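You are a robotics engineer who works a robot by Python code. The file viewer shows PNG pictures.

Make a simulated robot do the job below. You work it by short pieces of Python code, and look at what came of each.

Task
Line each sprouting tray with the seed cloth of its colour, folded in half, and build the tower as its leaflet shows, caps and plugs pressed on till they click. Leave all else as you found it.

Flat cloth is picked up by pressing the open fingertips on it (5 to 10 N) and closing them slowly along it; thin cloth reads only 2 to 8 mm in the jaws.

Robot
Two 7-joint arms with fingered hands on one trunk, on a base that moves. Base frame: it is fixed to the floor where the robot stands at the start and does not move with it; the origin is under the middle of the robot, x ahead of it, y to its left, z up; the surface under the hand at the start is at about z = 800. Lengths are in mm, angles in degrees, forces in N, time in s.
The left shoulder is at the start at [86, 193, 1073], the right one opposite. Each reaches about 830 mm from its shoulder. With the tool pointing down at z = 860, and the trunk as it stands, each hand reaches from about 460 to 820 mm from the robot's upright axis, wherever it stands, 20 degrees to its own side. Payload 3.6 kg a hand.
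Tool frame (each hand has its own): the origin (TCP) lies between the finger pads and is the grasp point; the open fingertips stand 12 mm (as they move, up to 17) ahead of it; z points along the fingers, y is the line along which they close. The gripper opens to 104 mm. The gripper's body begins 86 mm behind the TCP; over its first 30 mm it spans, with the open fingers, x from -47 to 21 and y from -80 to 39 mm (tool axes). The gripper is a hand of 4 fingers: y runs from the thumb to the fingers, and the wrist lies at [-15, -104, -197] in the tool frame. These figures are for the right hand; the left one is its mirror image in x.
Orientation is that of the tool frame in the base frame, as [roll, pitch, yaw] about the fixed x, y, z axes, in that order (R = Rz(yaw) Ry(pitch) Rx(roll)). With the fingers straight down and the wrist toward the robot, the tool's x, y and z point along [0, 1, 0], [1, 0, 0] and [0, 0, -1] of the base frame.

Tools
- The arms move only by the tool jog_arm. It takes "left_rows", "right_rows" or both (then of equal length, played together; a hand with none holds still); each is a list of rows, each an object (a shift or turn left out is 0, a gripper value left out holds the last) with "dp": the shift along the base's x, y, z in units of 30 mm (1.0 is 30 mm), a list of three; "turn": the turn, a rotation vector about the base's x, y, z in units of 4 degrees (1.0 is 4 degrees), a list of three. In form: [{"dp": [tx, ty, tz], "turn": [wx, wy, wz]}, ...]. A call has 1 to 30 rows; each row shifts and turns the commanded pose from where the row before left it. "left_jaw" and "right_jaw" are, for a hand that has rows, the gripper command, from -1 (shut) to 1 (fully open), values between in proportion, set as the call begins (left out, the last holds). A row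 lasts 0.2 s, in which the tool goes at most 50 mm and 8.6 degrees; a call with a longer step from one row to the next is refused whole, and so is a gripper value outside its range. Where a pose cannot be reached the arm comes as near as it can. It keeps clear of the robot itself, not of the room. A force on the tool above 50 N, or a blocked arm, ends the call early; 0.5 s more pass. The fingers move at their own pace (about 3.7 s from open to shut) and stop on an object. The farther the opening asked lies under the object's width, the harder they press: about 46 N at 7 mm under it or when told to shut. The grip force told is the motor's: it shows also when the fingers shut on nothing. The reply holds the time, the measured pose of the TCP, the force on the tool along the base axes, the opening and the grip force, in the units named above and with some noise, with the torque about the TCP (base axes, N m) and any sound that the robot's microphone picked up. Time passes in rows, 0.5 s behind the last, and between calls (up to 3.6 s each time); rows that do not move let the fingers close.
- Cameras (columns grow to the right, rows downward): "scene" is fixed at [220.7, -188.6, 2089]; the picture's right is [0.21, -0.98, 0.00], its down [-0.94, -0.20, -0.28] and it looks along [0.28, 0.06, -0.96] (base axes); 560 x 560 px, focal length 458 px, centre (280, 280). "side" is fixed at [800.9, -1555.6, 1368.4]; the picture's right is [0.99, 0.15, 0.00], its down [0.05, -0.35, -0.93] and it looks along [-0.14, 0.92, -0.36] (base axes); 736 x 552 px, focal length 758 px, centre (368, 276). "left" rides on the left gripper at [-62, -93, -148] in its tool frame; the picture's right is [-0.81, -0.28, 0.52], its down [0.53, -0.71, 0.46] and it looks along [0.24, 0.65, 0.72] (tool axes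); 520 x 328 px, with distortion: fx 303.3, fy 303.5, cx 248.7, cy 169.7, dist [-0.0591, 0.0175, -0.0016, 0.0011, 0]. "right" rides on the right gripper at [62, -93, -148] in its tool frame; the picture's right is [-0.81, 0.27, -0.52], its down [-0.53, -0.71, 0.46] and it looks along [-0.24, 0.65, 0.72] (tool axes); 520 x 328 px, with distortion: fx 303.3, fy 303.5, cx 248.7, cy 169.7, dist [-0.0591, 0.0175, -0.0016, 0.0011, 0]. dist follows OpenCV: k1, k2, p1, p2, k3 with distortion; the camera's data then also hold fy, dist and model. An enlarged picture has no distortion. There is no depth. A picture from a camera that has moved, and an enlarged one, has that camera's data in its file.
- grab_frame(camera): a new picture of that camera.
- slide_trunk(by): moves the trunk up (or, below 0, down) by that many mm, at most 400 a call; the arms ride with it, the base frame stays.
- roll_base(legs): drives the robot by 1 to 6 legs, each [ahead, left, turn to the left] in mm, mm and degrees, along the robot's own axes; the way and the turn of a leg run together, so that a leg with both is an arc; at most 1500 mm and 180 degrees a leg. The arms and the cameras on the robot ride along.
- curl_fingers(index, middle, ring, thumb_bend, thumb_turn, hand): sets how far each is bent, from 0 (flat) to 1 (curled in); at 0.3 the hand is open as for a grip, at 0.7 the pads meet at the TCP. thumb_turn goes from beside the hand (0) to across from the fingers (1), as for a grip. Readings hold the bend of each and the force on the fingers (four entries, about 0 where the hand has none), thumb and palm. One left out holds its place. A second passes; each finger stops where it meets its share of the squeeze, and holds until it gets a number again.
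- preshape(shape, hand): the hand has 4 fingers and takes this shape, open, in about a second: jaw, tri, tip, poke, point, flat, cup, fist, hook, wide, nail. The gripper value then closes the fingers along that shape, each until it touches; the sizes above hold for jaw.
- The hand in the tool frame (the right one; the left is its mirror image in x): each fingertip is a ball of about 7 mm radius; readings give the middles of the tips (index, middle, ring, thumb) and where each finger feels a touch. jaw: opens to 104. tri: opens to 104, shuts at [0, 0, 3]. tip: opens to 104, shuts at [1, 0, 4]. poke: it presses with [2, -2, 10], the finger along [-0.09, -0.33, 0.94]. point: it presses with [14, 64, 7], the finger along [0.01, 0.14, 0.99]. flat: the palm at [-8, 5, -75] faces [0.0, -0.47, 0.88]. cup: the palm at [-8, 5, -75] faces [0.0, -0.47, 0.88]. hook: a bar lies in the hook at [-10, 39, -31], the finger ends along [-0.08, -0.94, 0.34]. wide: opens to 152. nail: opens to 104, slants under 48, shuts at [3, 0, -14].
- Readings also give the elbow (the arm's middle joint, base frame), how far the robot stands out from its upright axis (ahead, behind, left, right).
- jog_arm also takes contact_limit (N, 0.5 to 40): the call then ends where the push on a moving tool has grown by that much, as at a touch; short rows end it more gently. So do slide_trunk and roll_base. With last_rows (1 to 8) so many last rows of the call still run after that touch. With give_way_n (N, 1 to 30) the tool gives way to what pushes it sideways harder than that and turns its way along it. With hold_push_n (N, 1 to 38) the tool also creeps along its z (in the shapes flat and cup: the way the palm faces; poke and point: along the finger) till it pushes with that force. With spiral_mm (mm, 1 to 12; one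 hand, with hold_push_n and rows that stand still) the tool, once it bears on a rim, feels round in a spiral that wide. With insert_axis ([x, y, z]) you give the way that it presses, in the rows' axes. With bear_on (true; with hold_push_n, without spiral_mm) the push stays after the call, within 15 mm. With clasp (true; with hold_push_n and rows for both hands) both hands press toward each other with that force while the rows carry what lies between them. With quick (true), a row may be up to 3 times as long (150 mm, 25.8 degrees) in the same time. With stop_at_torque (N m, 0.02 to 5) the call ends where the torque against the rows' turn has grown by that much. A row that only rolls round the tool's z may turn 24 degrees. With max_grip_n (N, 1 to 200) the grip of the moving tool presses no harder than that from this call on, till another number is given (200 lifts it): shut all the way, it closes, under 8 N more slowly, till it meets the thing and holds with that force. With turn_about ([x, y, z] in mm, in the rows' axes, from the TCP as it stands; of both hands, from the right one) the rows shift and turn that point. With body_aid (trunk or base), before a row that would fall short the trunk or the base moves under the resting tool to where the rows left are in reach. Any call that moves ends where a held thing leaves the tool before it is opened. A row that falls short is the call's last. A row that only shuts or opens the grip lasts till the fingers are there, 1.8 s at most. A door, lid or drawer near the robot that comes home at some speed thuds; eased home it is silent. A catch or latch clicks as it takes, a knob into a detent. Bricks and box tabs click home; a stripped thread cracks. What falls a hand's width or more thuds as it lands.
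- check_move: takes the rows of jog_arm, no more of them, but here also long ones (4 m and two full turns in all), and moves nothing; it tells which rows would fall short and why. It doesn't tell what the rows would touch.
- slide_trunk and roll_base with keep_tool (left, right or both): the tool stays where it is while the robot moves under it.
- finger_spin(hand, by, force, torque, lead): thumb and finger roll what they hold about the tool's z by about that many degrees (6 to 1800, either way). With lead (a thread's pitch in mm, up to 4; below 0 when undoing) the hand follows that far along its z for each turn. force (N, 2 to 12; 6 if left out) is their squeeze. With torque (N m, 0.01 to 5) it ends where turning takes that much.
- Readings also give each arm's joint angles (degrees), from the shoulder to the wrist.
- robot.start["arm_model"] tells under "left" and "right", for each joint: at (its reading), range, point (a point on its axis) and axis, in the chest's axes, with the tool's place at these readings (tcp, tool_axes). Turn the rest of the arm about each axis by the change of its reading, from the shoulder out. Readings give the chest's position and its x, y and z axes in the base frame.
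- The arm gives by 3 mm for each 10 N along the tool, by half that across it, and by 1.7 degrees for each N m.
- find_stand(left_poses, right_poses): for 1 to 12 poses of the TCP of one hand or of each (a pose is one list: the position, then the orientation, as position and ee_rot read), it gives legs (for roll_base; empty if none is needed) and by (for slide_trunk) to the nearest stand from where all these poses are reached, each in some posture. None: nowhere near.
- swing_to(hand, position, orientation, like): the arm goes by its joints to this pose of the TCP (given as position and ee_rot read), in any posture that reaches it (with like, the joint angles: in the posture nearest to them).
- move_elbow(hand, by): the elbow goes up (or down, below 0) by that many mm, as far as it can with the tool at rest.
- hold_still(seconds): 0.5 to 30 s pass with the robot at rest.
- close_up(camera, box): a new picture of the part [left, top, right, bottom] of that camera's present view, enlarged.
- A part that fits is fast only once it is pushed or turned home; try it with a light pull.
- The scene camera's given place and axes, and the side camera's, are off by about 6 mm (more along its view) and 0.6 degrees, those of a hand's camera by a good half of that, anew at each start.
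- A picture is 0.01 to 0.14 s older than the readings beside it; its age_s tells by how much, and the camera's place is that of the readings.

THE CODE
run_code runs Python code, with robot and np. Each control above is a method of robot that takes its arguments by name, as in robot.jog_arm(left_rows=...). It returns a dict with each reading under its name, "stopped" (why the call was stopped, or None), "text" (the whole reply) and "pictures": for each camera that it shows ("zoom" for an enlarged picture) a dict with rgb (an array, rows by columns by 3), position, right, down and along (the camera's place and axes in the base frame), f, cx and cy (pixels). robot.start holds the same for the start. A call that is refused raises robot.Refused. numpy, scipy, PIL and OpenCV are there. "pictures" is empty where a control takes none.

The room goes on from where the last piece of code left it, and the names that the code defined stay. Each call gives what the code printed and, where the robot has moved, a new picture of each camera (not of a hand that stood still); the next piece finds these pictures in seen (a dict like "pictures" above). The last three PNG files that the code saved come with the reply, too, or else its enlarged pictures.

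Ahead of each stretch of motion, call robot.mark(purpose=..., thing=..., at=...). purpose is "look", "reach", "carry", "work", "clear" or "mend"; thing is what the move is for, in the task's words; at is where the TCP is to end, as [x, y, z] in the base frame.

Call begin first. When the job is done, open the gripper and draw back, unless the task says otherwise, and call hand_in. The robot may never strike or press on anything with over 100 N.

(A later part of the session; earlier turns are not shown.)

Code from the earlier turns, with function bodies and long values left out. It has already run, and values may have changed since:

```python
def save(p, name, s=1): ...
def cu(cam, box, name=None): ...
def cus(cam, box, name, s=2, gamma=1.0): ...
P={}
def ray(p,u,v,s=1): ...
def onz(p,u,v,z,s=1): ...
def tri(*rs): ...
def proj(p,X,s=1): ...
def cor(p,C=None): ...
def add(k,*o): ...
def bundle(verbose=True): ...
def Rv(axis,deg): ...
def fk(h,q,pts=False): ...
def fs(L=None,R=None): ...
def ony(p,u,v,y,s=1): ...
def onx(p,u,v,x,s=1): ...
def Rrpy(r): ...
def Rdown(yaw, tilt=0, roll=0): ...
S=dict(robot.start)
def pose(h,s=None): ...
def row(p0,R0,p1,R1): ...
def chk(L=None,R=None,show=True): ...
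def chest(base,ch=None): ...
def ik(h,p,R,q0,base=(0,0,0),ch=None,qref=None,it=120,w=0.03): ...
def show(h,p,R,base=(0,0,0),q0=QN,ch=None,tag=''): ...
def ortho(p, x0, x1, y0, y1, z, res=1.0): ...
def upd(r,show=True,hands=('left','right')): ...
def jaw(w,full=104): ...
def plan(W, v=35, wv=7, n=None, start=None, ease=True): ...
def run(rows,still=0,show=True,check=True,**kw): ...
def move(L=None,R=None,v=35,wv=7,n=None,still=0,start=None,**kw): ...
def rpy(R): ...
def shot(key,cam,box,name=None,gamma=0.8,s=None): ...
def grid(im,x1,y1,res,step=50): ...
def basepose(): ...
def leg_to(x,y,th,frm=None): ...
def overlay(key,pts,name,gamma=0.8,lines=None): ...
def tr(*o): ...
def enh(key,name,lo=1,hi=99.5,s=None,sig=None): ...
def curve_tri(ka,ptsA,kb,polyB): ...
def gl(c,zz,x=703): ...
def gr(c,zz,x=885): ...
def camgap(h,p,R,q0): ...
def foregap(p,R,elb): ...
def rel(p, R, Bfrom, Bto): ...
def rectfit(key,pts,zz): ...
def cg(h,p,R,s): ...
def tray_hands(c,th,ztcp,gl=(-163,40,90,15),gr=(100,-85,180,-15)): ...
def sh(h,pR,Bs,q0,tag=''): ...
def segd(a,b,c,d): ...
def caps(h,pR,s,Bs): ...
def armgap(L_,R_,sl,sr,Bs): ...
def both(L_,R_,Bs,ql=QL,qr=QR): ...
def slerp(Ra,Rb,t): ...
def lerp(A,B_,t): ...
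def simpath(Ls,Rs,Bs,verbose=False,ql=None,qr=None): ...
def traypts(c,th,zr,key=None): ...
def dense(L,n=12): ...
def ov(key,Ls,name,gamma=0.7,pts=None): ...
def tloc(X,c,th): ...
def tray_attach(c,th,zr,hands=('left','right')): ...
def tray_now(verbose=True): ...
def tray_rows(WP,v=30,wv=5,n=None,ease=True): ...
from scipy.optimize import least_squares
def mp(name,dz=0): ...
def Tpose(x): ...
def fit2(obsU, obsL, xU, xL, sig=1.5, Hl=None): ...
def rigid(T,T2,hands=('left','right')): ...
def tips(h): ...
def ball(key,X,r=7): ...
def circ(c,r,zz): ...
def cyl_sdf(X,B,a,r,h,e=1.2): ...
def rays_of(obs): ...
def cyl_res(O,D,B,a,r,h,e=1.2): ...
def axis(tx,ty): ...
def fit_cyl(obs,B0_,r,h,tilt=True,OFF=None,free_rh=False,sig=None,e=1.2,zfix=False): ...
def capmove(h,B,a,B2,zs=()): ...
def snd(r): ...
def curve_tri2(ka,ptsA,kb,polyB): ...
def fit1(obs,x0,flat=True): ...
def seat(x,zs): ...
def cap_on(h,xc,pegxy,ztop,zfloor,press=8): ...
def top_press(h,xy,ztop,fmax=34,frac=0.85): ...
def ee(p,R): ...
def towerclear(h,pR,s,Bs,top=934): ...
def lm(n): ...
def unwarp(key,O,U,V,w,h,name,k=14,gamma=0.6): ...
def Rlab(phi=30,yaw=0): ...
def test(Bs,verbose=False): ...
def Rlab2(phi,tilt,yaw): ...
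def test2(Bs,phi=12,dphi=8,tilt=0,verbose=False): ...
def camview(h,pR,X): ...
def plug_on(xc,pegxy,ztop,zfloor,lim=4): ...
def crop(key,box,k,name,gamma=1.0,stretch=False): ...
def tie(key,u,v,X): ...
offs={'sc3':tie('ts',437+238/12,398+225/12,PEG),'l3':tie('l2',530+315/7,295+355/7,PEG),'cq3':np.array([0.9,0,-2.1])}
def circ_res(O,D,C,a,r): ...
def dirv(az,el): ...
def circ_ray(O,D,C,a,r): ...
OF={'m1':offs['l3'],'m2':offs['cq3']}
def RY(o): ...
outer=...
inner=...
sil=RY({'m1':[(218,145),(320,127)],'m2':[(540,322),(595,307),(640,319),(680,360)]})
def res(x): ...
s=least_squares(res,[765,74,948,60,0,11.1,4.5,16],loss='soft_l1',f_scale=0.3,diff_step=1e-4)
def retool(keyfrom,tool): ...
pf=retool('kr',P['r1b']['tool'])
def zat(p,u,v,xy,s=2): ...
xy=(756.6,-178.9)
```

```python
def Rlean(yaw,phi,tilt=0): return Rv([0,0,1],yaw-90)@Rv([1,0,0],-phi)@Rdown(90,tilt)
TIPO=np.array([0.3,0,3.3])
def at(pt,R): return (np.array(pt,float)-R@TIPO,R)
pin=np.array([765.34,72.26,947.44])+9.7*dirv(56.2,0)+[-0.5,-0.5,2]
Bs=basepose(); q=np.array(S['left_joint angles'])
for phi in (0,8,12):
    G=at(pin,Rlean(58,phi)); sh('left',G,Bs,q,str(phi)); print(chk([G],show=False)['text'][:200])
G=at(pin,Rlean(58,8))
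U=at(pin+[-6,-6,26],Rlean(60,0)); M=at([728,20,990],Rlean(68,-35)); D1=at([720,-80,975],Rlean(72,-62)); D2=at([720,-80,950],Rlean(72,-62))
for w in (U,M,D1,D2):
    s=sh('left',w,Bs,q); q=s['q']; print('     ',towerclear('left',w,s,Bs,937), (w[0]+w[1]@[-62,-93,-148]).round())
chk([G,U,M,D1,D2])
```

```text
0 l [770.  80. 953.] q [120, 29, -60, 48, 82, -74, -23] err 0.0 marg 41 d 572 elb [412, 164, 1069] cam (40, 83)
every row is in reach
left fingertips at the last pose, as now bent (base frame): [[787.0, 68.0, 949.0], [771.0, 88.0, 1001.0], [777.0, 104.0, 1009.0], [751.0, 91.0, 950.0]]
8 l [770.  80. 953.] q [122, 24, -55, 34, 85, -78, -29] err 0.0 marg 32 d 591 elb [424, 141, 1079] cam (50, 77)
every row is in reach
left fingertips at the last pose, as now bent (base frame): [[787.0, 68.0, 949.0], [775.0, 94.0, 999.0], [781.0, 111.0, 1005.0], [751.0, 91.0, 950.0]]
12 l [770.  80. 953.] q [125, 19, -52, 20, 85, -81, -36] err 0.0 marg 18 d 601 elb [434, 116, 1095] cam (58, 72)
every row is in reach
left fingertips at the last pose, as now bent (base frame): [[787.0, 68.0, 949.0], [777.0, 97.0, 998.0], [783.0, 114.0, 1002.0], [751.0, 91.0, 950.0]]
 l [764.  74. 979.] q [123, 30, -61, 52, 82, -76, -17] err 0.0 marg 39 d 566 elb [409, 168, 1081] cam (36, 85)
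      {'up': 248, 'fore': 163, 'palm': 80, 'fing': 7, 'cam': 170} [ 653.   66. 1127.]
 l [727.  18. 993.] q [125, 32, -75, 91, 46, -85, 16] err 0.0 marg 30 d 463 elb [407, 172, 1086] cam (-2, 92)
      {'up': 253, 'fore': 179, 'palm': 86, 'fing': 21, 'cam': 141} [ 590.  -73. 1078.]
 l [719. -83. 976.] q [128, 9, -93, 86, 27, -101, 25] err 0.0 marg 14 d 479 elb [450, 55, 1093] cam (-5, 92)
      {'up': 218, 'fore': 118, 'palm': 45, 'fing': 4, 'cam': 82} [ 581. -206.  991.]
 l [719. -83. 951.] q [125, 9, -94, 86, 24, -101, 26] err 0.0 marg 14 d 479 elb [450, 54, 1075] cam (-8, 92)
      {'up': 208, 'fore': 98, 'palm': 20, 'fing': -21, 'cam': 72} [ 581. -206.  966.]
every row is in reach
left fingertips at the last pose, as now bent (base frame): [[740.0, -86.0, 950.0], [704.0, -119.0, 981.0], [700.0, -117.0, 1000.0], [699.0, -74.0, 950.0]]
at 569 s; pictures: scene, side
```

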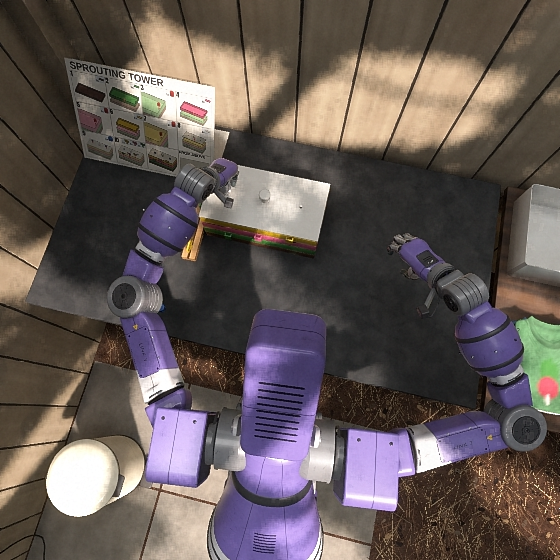

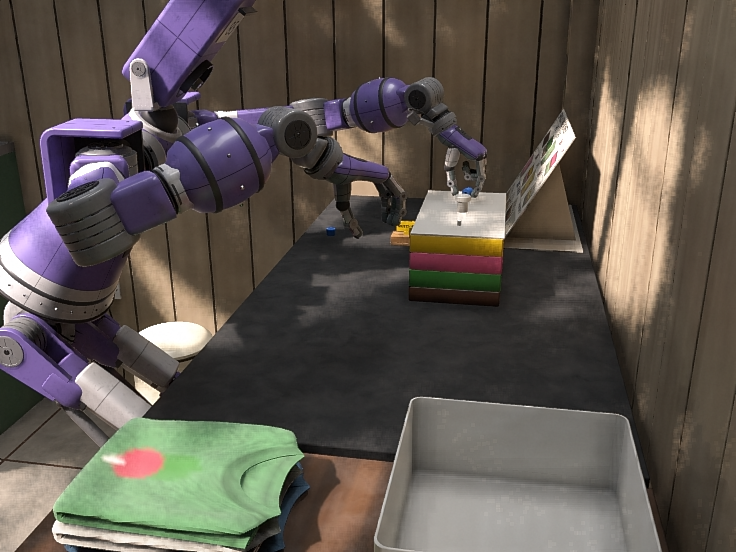

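```python
robot.mark(purpose='mend',thing='toppled blue plug: pick it up and stand it upright',at=[770,80,953])
G=at(pin,Rlean(57,6)); p,R=pose('left')
mid=lerp((p,R),G,0.45); mid=(mid[0]+[0,0,3],mid[1])
r=move(L=[mid,G],n=6,left_jaw=jaw(36),show=False); print(pose('left')[0],S['left_wrist_force'],S['left_fingertips'])
shot('g1','left',[200,170,330,310],'a.png'); shot('cq3','side',[440,165,490,215],'b.png')
```

```text
[769.5  78.7 953. ] [0.9, 0.2, 0.3] [[0.6, 24.9, 4.3], [9.0, -3.2, -47.9], [24.9, -6.9, -55.8], [0.1, -24.2, 3.3]]
at 570 s; pictures: scene, left, side, a.png, b.png
```

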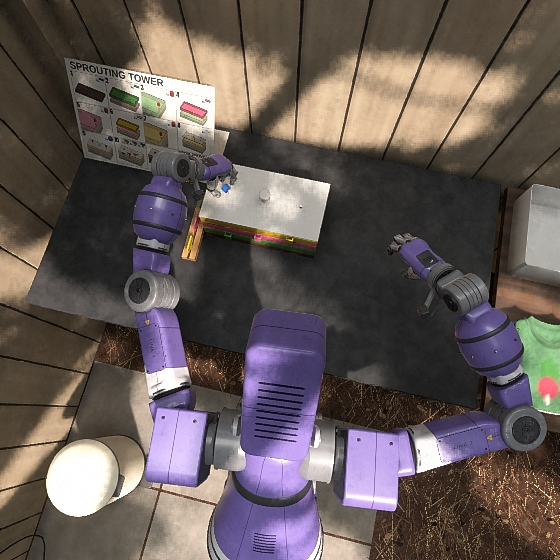

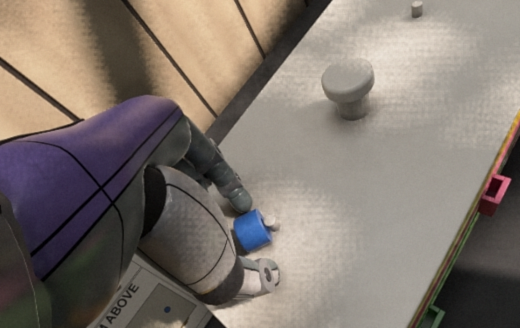

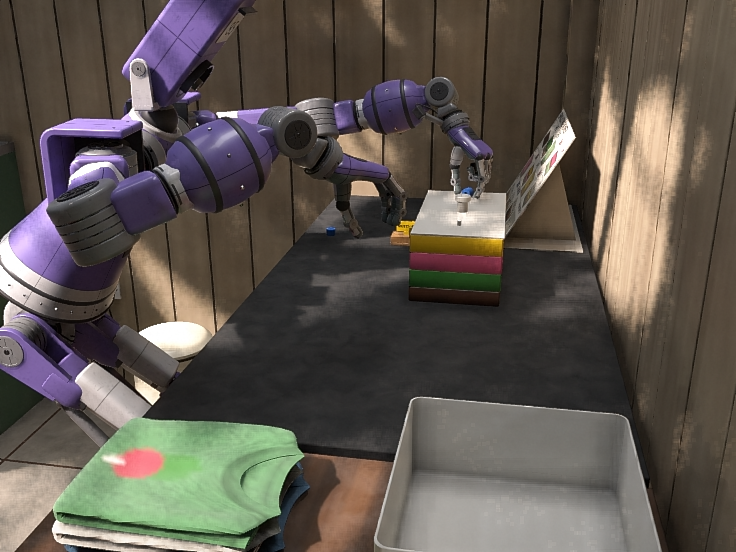

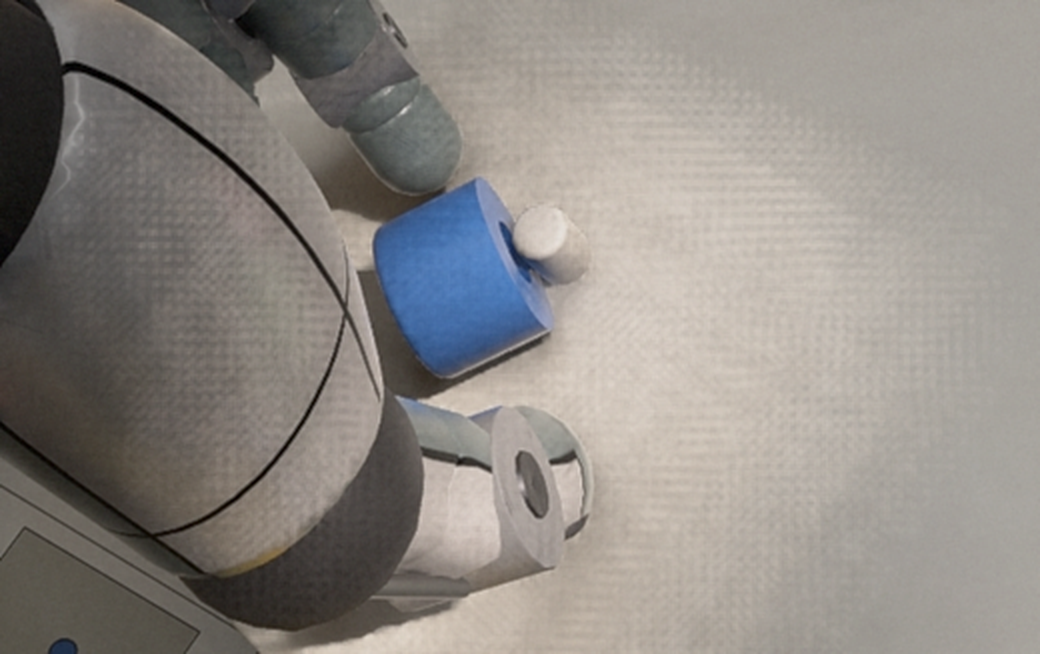

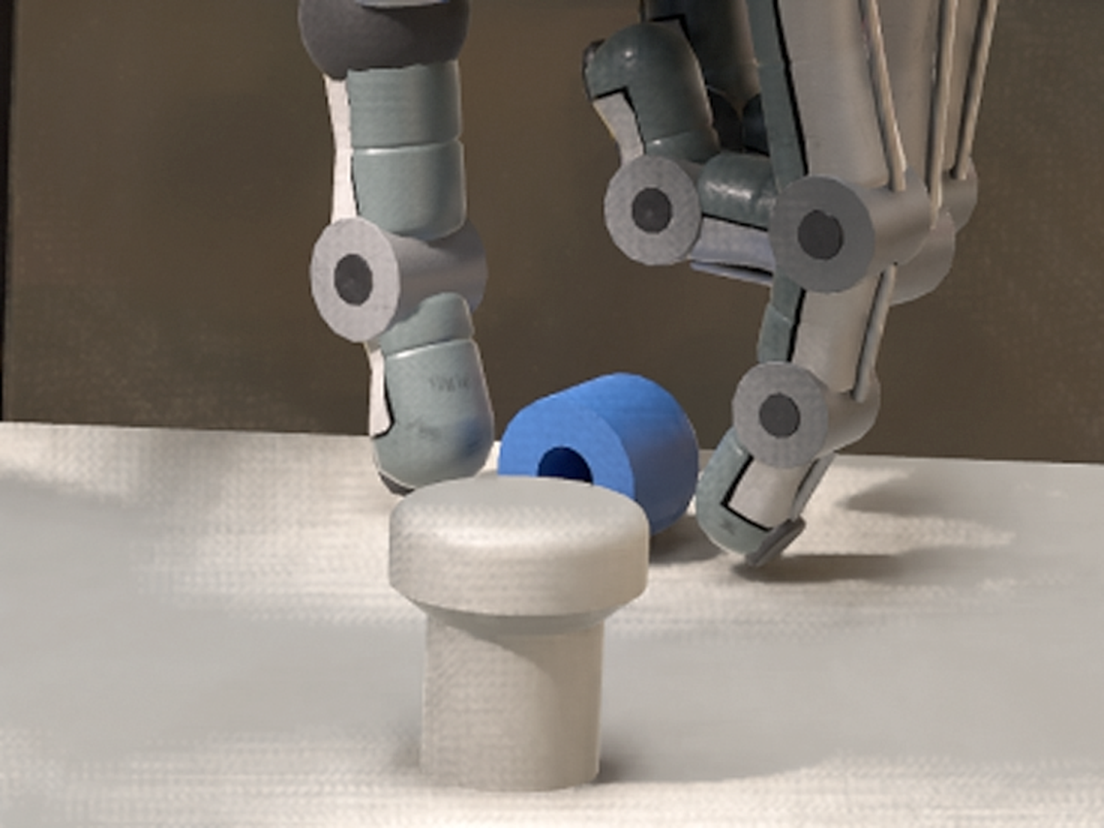

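```python
OF={'g1':np.zeros(3),'cq3':offs['cq3']}
outer=RY({'g1':[(478,179),(495,195),(514,225),(546,293),(553,322),(547,332),(530,310),(505,260),(487,225),(476,190)]})
sil=RY({'g1':[(385,224),(430,202),(373,250),(382,290),(410,345),(437,374),(470,368),(520,343)]})
def res(x):
    a=dirv(x[2],0); C=np.array([x[0],x[1],947.44]); return np.concatenate([circ_ray(*outer,C,a,x[3]),cyl_res(*sil,C,a,x[3],x[4],1.2)])
s=least_squares(res,[765,72,56,11.06,15.3],loss='soft_l1',f_scale=0.3,diff_step=1e-4); print(s.x,np.abs(s.fun).max())
C=np.array([*s.x[:2],947.44]); a=dirv(s.x[2],0); T=tips('left'); print([((t-C)@a).round(1) for t in (T[0],T[3])],[((t-C)@dirv(s.x[2]-90,0)).round(1) for t in (T[0],T[3])],T[0][2],T[3][2])
O,D=RY({'g1':[(375,168),(392,186),(415,194),(440,189),(458,168),(463,143),(455,118)]})
def res(x): return np.linalg.norm(np.cross(x[:3]-O,D),axis=1)-x[3]
cam=O[0]; dist=np.linalg.norm(T[0]-cam)
s2=least_squares(lambda x:np.r_[res(x),np.linalg.norm(x[:3]-cam)-dist],[*T[0],7.]); print('index ball seen',s2.x,'told',T[0],'tool diff',pose('left')[1].T@(s2.x[:3]-T[0]))
print(onz(cor(P['g1']),541,233,946.5,2))
```

```text
[766.71  72.3   56.5   11.01  15.96] 0.7973287489331204
[np.float64(7.1), np.float64(6.5)] [np.float64(23.7), np.float64(-25.4)] 948.6599165882857 949.7094189735494
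index ball seen [789.83  66.52 948.01   6.82] told [790.4   65.16 948.66] tool diff [ 0.9  -1.22  0.55]
[765.34  68.11 946.5 ]
at 570 s; pictures: none, as the robot has not moved
```

```python
d=2.2*dirv(56.5,0)
r=upd(robot.jog_arm(left_rows=[{'dp':(d/30).tolist()}]+[{'dp':[0,0,0]}]*4,left_jaw=-1,max_grip_n=10),hands=['left']); print(S['left_fingertips'])
shot('g2','left',[200,170,330,310],'a.png'); shot('cq3','side',[440,165,490,215],'b.png')
```

```text
left [771.1  81.1 953. ] [180.    6.3  56.8] F [ 0.5 -0.2  0.2] T [0.05, 0.08, -0.03] w 18.7 g 9.7 ff [7.1, 0.1, 0.0, 0.1, 7.0, 0.1] q [124, 26, -64, 35, 92, -75, -31] elb [422.0, 144.0, 1088.0]
t 571.9 base [73.0, -192.7, 5.4] chest [142.1, -188.9, 1087.5] stopped None
  >> left_mean force [0.68, -0.15, 0.31]
  >> left_touch [[-0.2, 12.0, 4.7], None, None, [1.1, -8.9, 2.5]]
  >> right_mean force [0.3, -0.43, -0.57]
  >> left joints allow a turn about the tool's z of [0.0, -100.0]
  >> stops so far 2
[[-0.5, 16.1, 4.0], [7.4, -3.4, -50.6], [25.1, -7.6, -60.0], [0.3, -15.1, 2.4]]
at 572 s; pictures: scene, left, side, a.png, b.png
```

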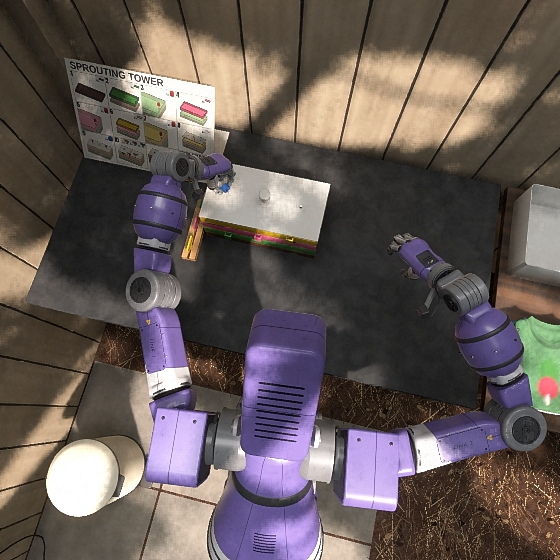

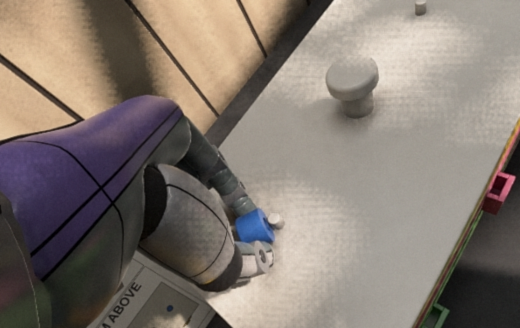

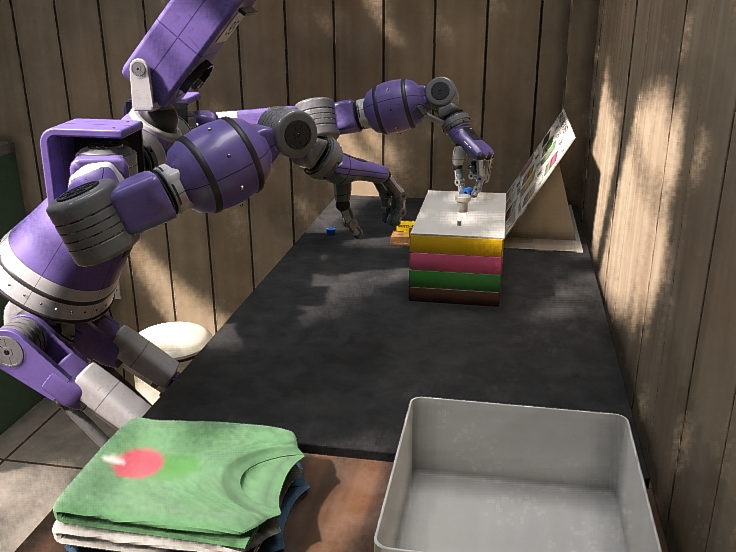

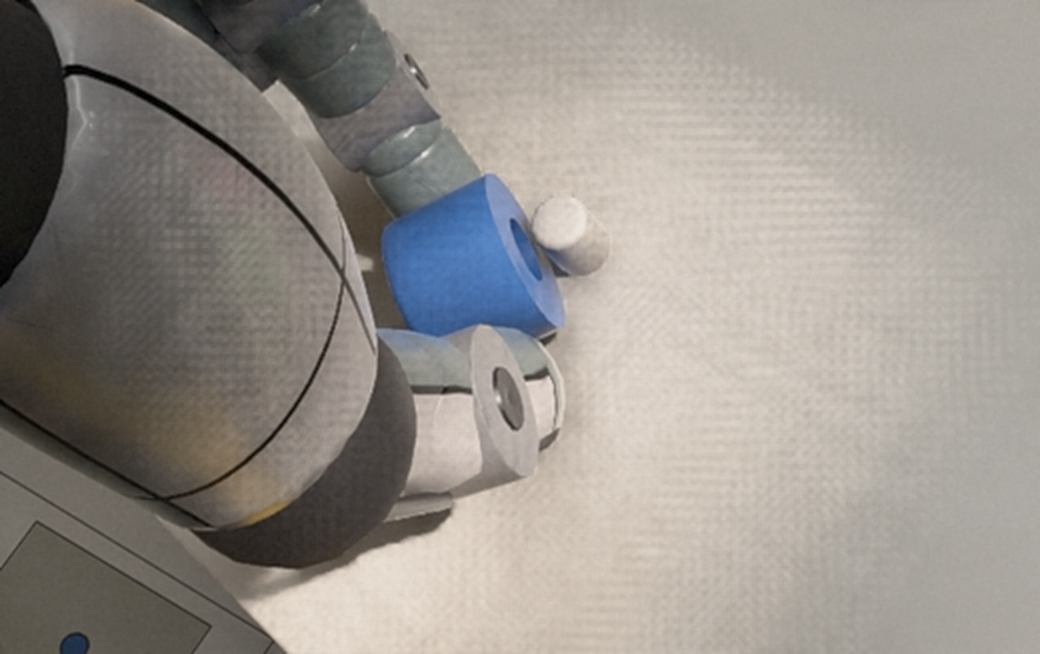

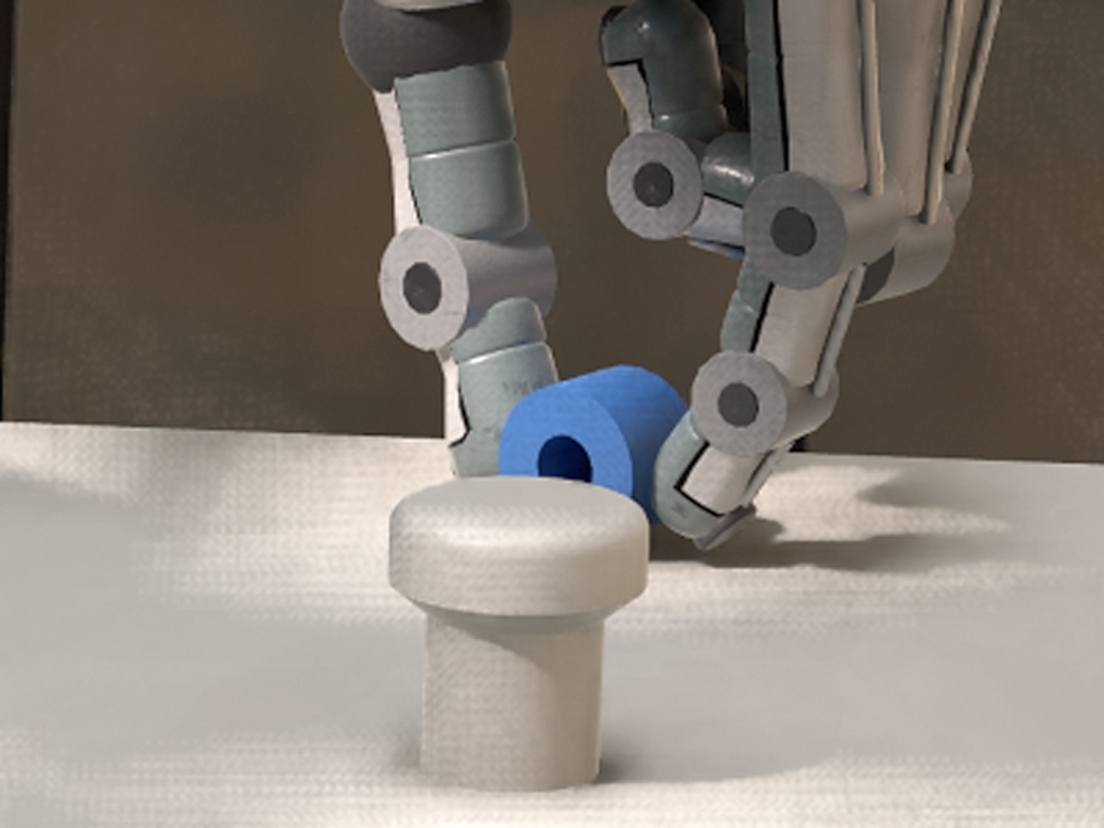

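```python
p,R=pose('left')
W=[(p+[1,2,18],R),at([755,62,988],Rlean(62,-10)),at([722,0,996],Rlean(68,-38)),at([716,-68,990],Rlean(72,-60)),at([718,-80,960],Rlean(72,-66))]
r=move(L=W,v=24,wv=6); print(S['left_fingertips'])
shot('g2','left',[200,170,330,310],'a.png'); shot('cq3','side',[415,190,470,235],'b.png'); shot('r1','right',[90,15,190,85],'c.png')
```

```text
left [717.2 -83.2 960.9] [-179.5  -66.2   71.8] F [ 0.7 -0.2  0.1] T [0.0, 0.06, 0.08] w 18.9 g 10.0 ff [8.3, 0.0, 0.1, 0.0, 8.1, 0.1] q [131, 7, -103, 86, 30, -100, 31] elb [451.0, 44.0, 1108.0]
t 575.8 base [73.0, -192.7, 5.4] chest [142.3, -188.9, 1086.5] stopped None
  >> left_touch [[1.0, 11.6, 4.7], None, None, [0.6, -9.5, 2.4]]
  >> left joints allow a turn about the tool's z of [90.0, -70.0]
  >> stops so far 2
[[0.0, 15.9, 3.9], [8.3, -2.1, -58.4], [24.7, -4.0, -65.9], [0.2, -14.5, 1.3]]
at 576 s; pictures: scene, left, side, a.png, b.png, c.png
```

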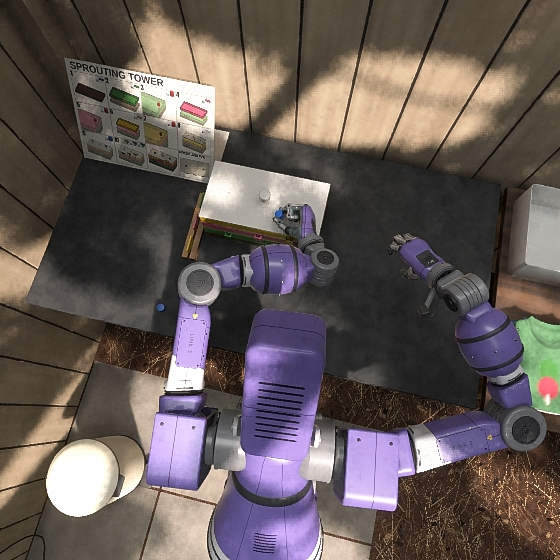

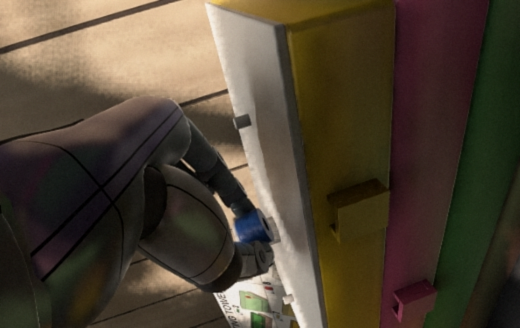

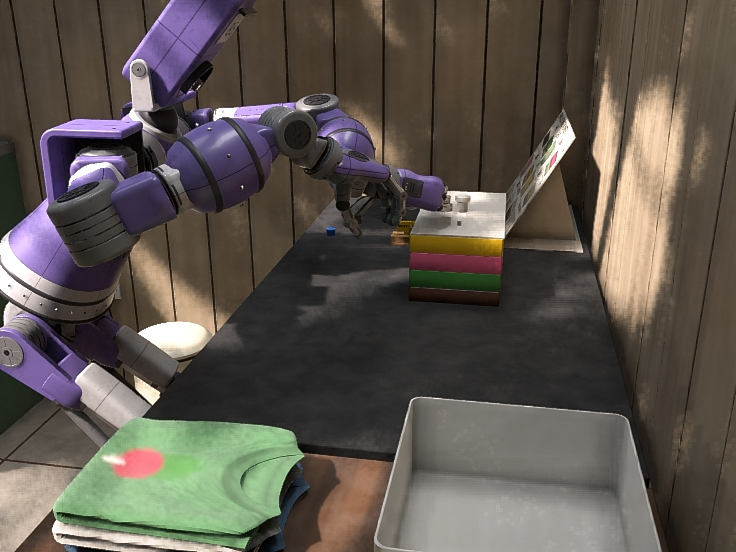

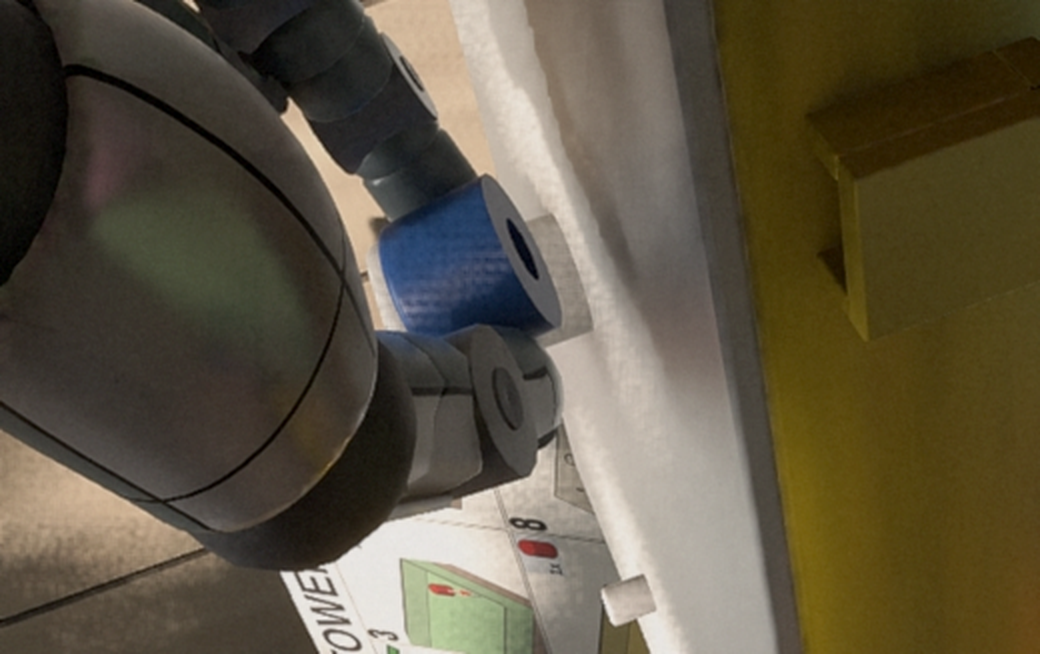

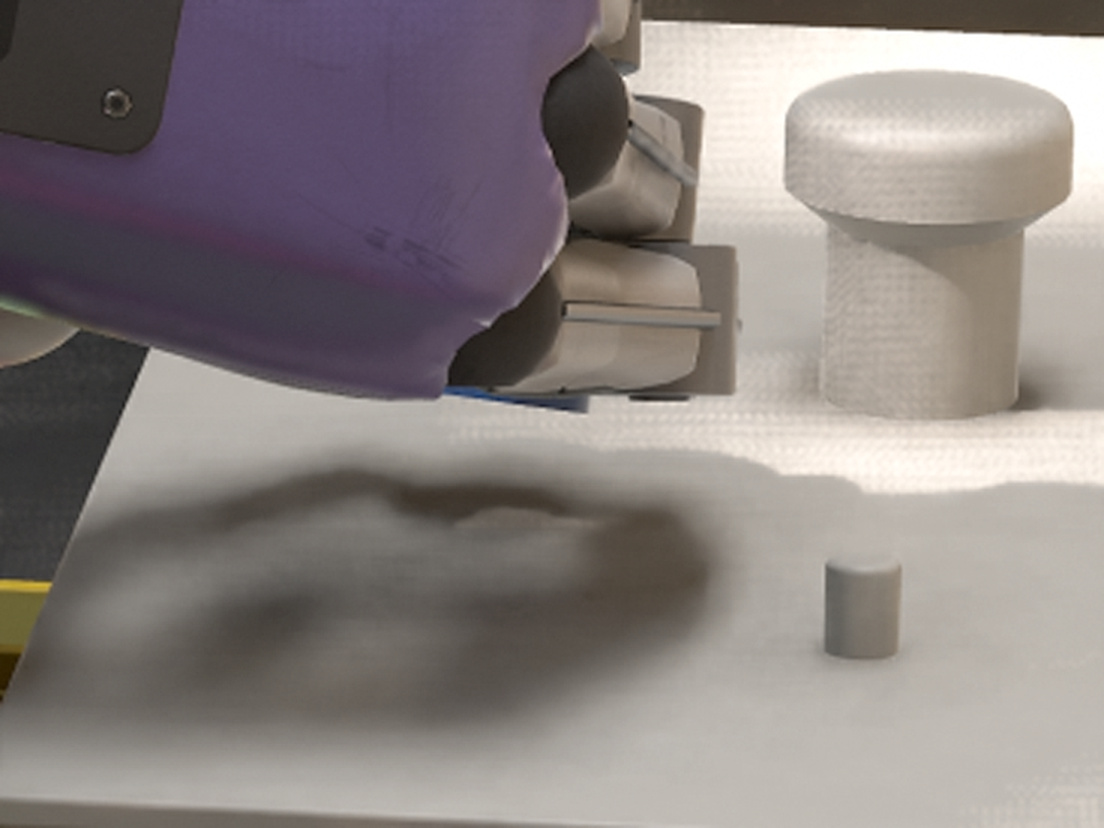

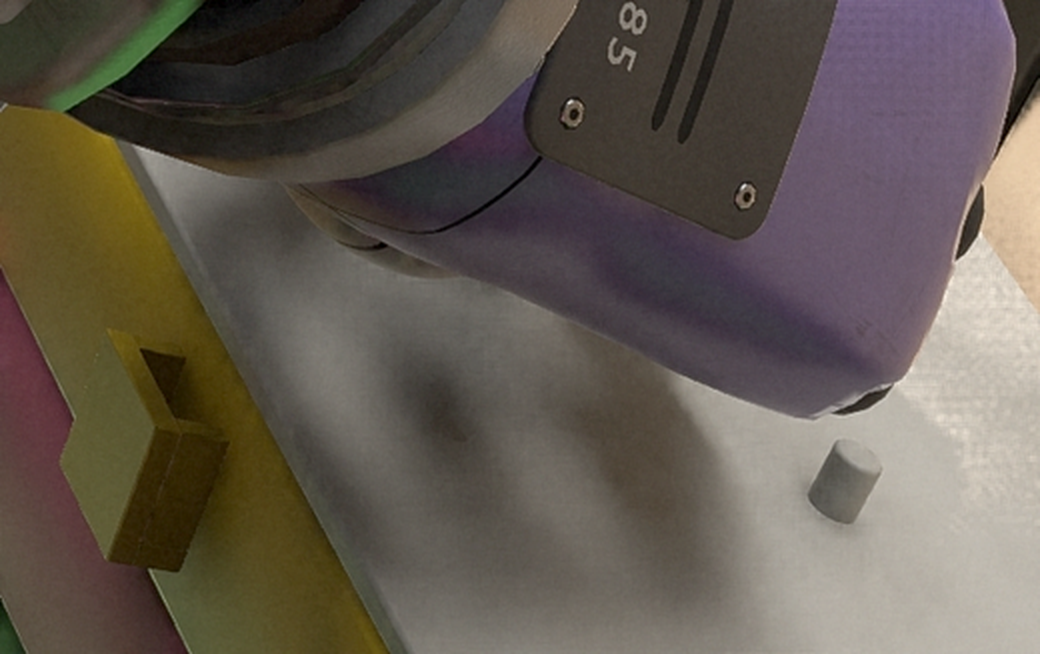

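```python
r=upd(robot.jog_arm(left_rows=[{'dp':[0,0,-3/30]}]*2+[{'dp':[0,0,-1.6/30]}]*8,contact_limit=3.5),hands=['left']); snd(r)
shot('g2','left',[200,170,330,310],'a.png'); shot('sc3','scene',[255,190,305,240],'b.png')
```

```text
left [716.6 -83.8 950.6] [180.  -66.2  72. ] F [ 1.7 -1.1  2.5] T [-0.01, 0.06, 0.1] w 18.9 g 10.5 ff [9.0, 0.0, 0.1, 0.0, 7.9, 0.1] q [130, 7, -103, 86, 29, -100, 32] elb [452.0, 43.0, 1101.0]
t 577.8 base [73.0, -192.7, 5.4] chest [142.2, -189.0, 1086.5] stopped stopped in row 8 (left hand): the force on the tool changed by as much as was asked; the commanded pose now lies on the row's line, as far along as the tool got
  >> left_touch [[1.3, 12.2, 4.1], None, None, [1.8, -9.3, 2.5]]
  >> left joints allow a turn about the tool's z of [90.0, -70.0]
  >> stops so far 2
  >> stopped in row 8 (left hand) the force on the tool changed by as much as was asked; the commanded pose now lies on the row's line, as far along as the tool got
[]
at 578 s; pictures: scene, left, side, a.png, b.png
```

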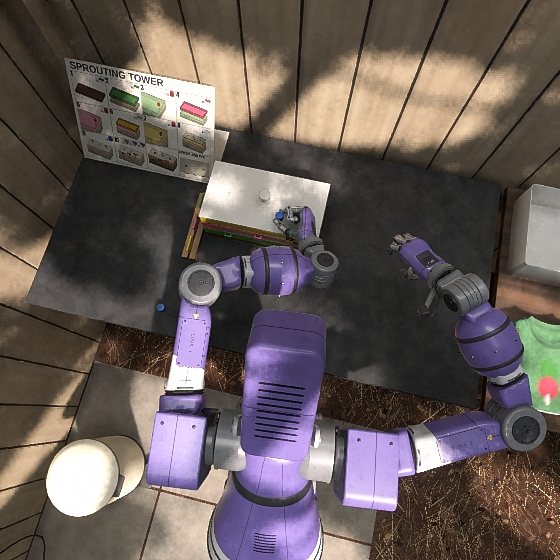

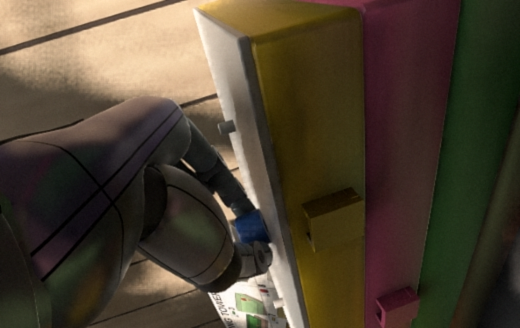

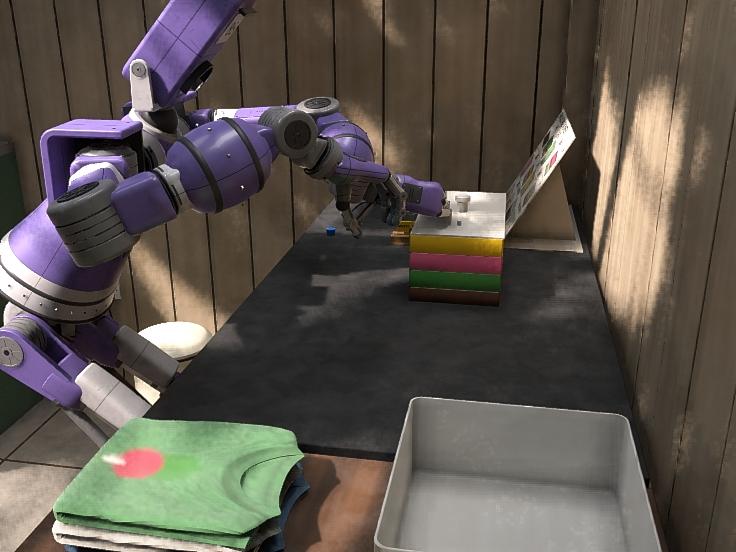

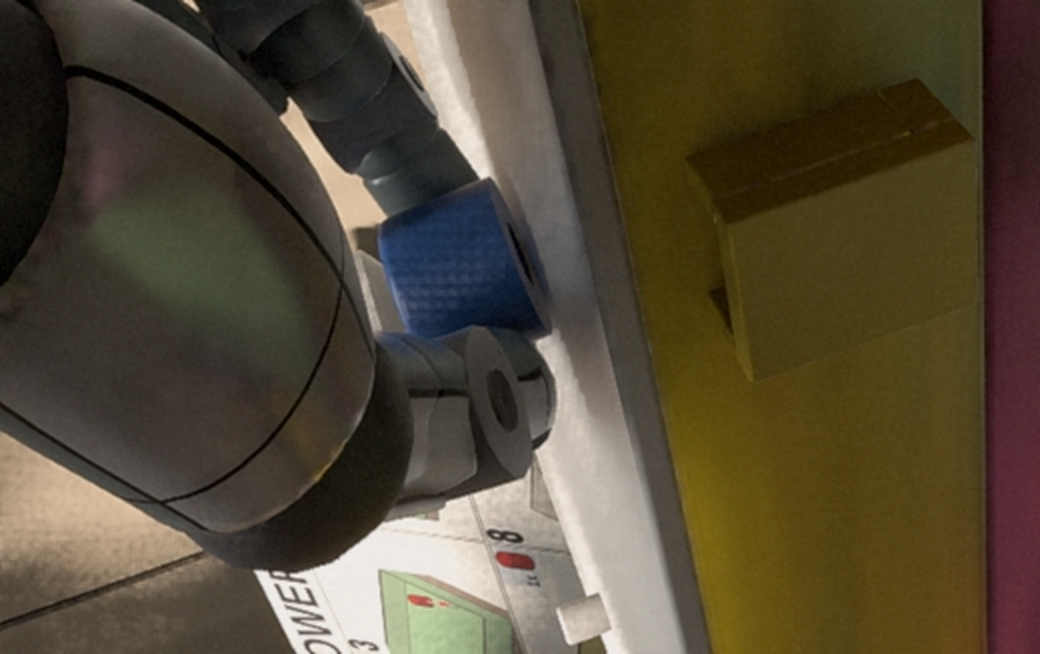

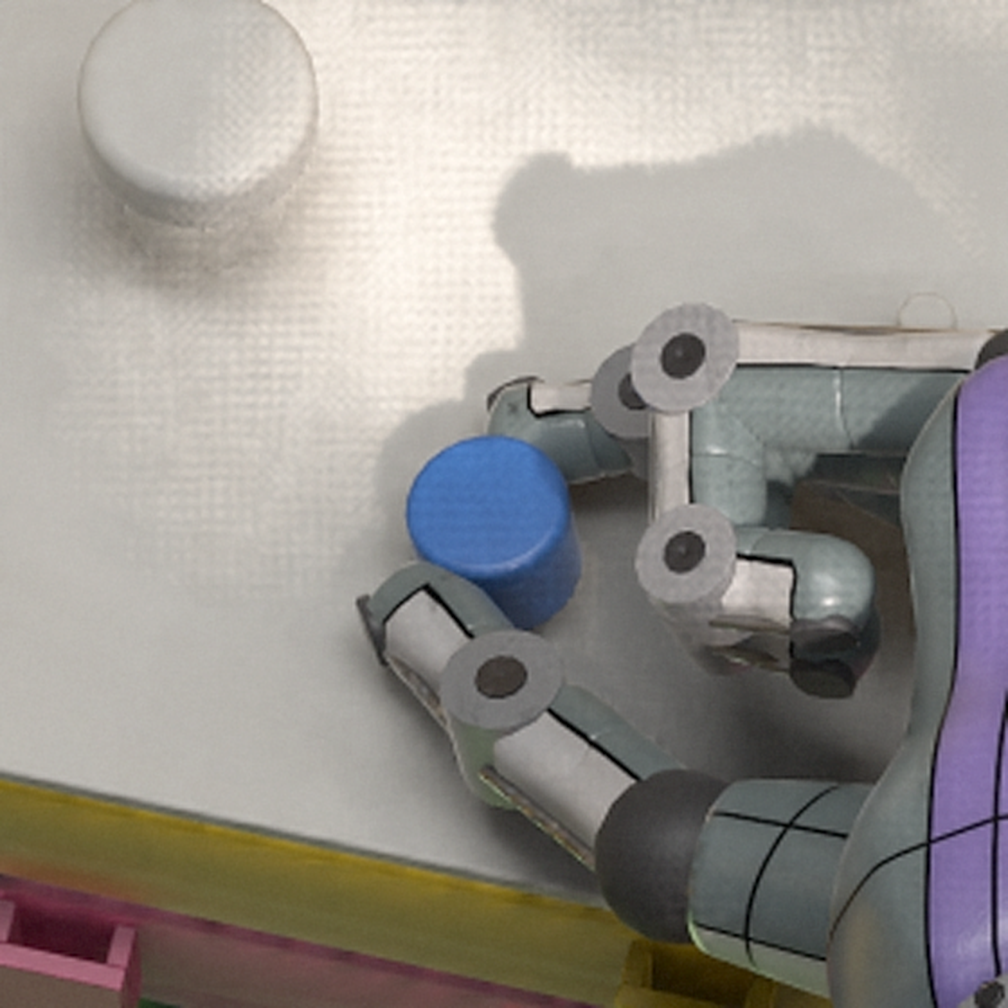

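```python
r=upd(robot.jog_arm(left_rows=[{'dp':[0,0,0.3/30]}]*2,left_jaw=jaw(38)),hands=['left']); snd(r)
shot('sc3','scene',[255,190,305,240],'b.png')
p,R=pose('left')
W=[at([717.5,-81,962],Rlean(73,-56)),(np.array([717,-84,992.]),Rdown(76))]
r=move(L=W,v=24,wv=7,show=False)
r=upd(robot.preshape(shape='tri',hand='left'),hands=['left']); print(S['left_fingertips'])
shot('p1','left',[200,130,400,328],'a.png'); shot('cq3','side',[415,170,485,235],'c.png')
```

```text
left [717.3 -82.5 950.6] [-180.   -66.2   72.1] F [ 0.8 -0.5  0.2] T [0.01, 0.07, 0.12] w 39.2 g 0.1 ff [0.1, 0.0, 0.0, 0.1, 0.1, 0.1] q [130, 7, -103, 86, 29, -100, 31] elb [452.0, 44.0, 1101.0]
t 579.5 base [73.0, -192.7, 5.4] chest [142.3, -188.9, 1086.5] stopped None
  >> left joints allow a turn about the tool's z of [90.0, -70.0]
  >> stops so far 2
[]
left [716.6 -83.9 992.2] [-179.9    0.1   76.1] F [1.1 0.  0.2] T [0.0, 0.15, -0.04] w 100.6 g 0.1 ff [0.1, 0.1, 0.1, 0.0, 0.0, 0.0] q [123, 25, -66, 81, 64, -82, 33] elb [424.0, 140.0, 1081.0]
t 583.4 base [73.0, -192.7, 5.4] chest [142.2, -188.9, 1087.3] stopped None
  >> stops so far 2
[[-7.5, 56.8, 3.7], [8.8, 55.6, 3.6], [24.4, -7.5, -56.0], [-0.1, -59.0, 1.7]]
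at 583 s; pictures: scene, left, side, b.png, a.png, c.png
```

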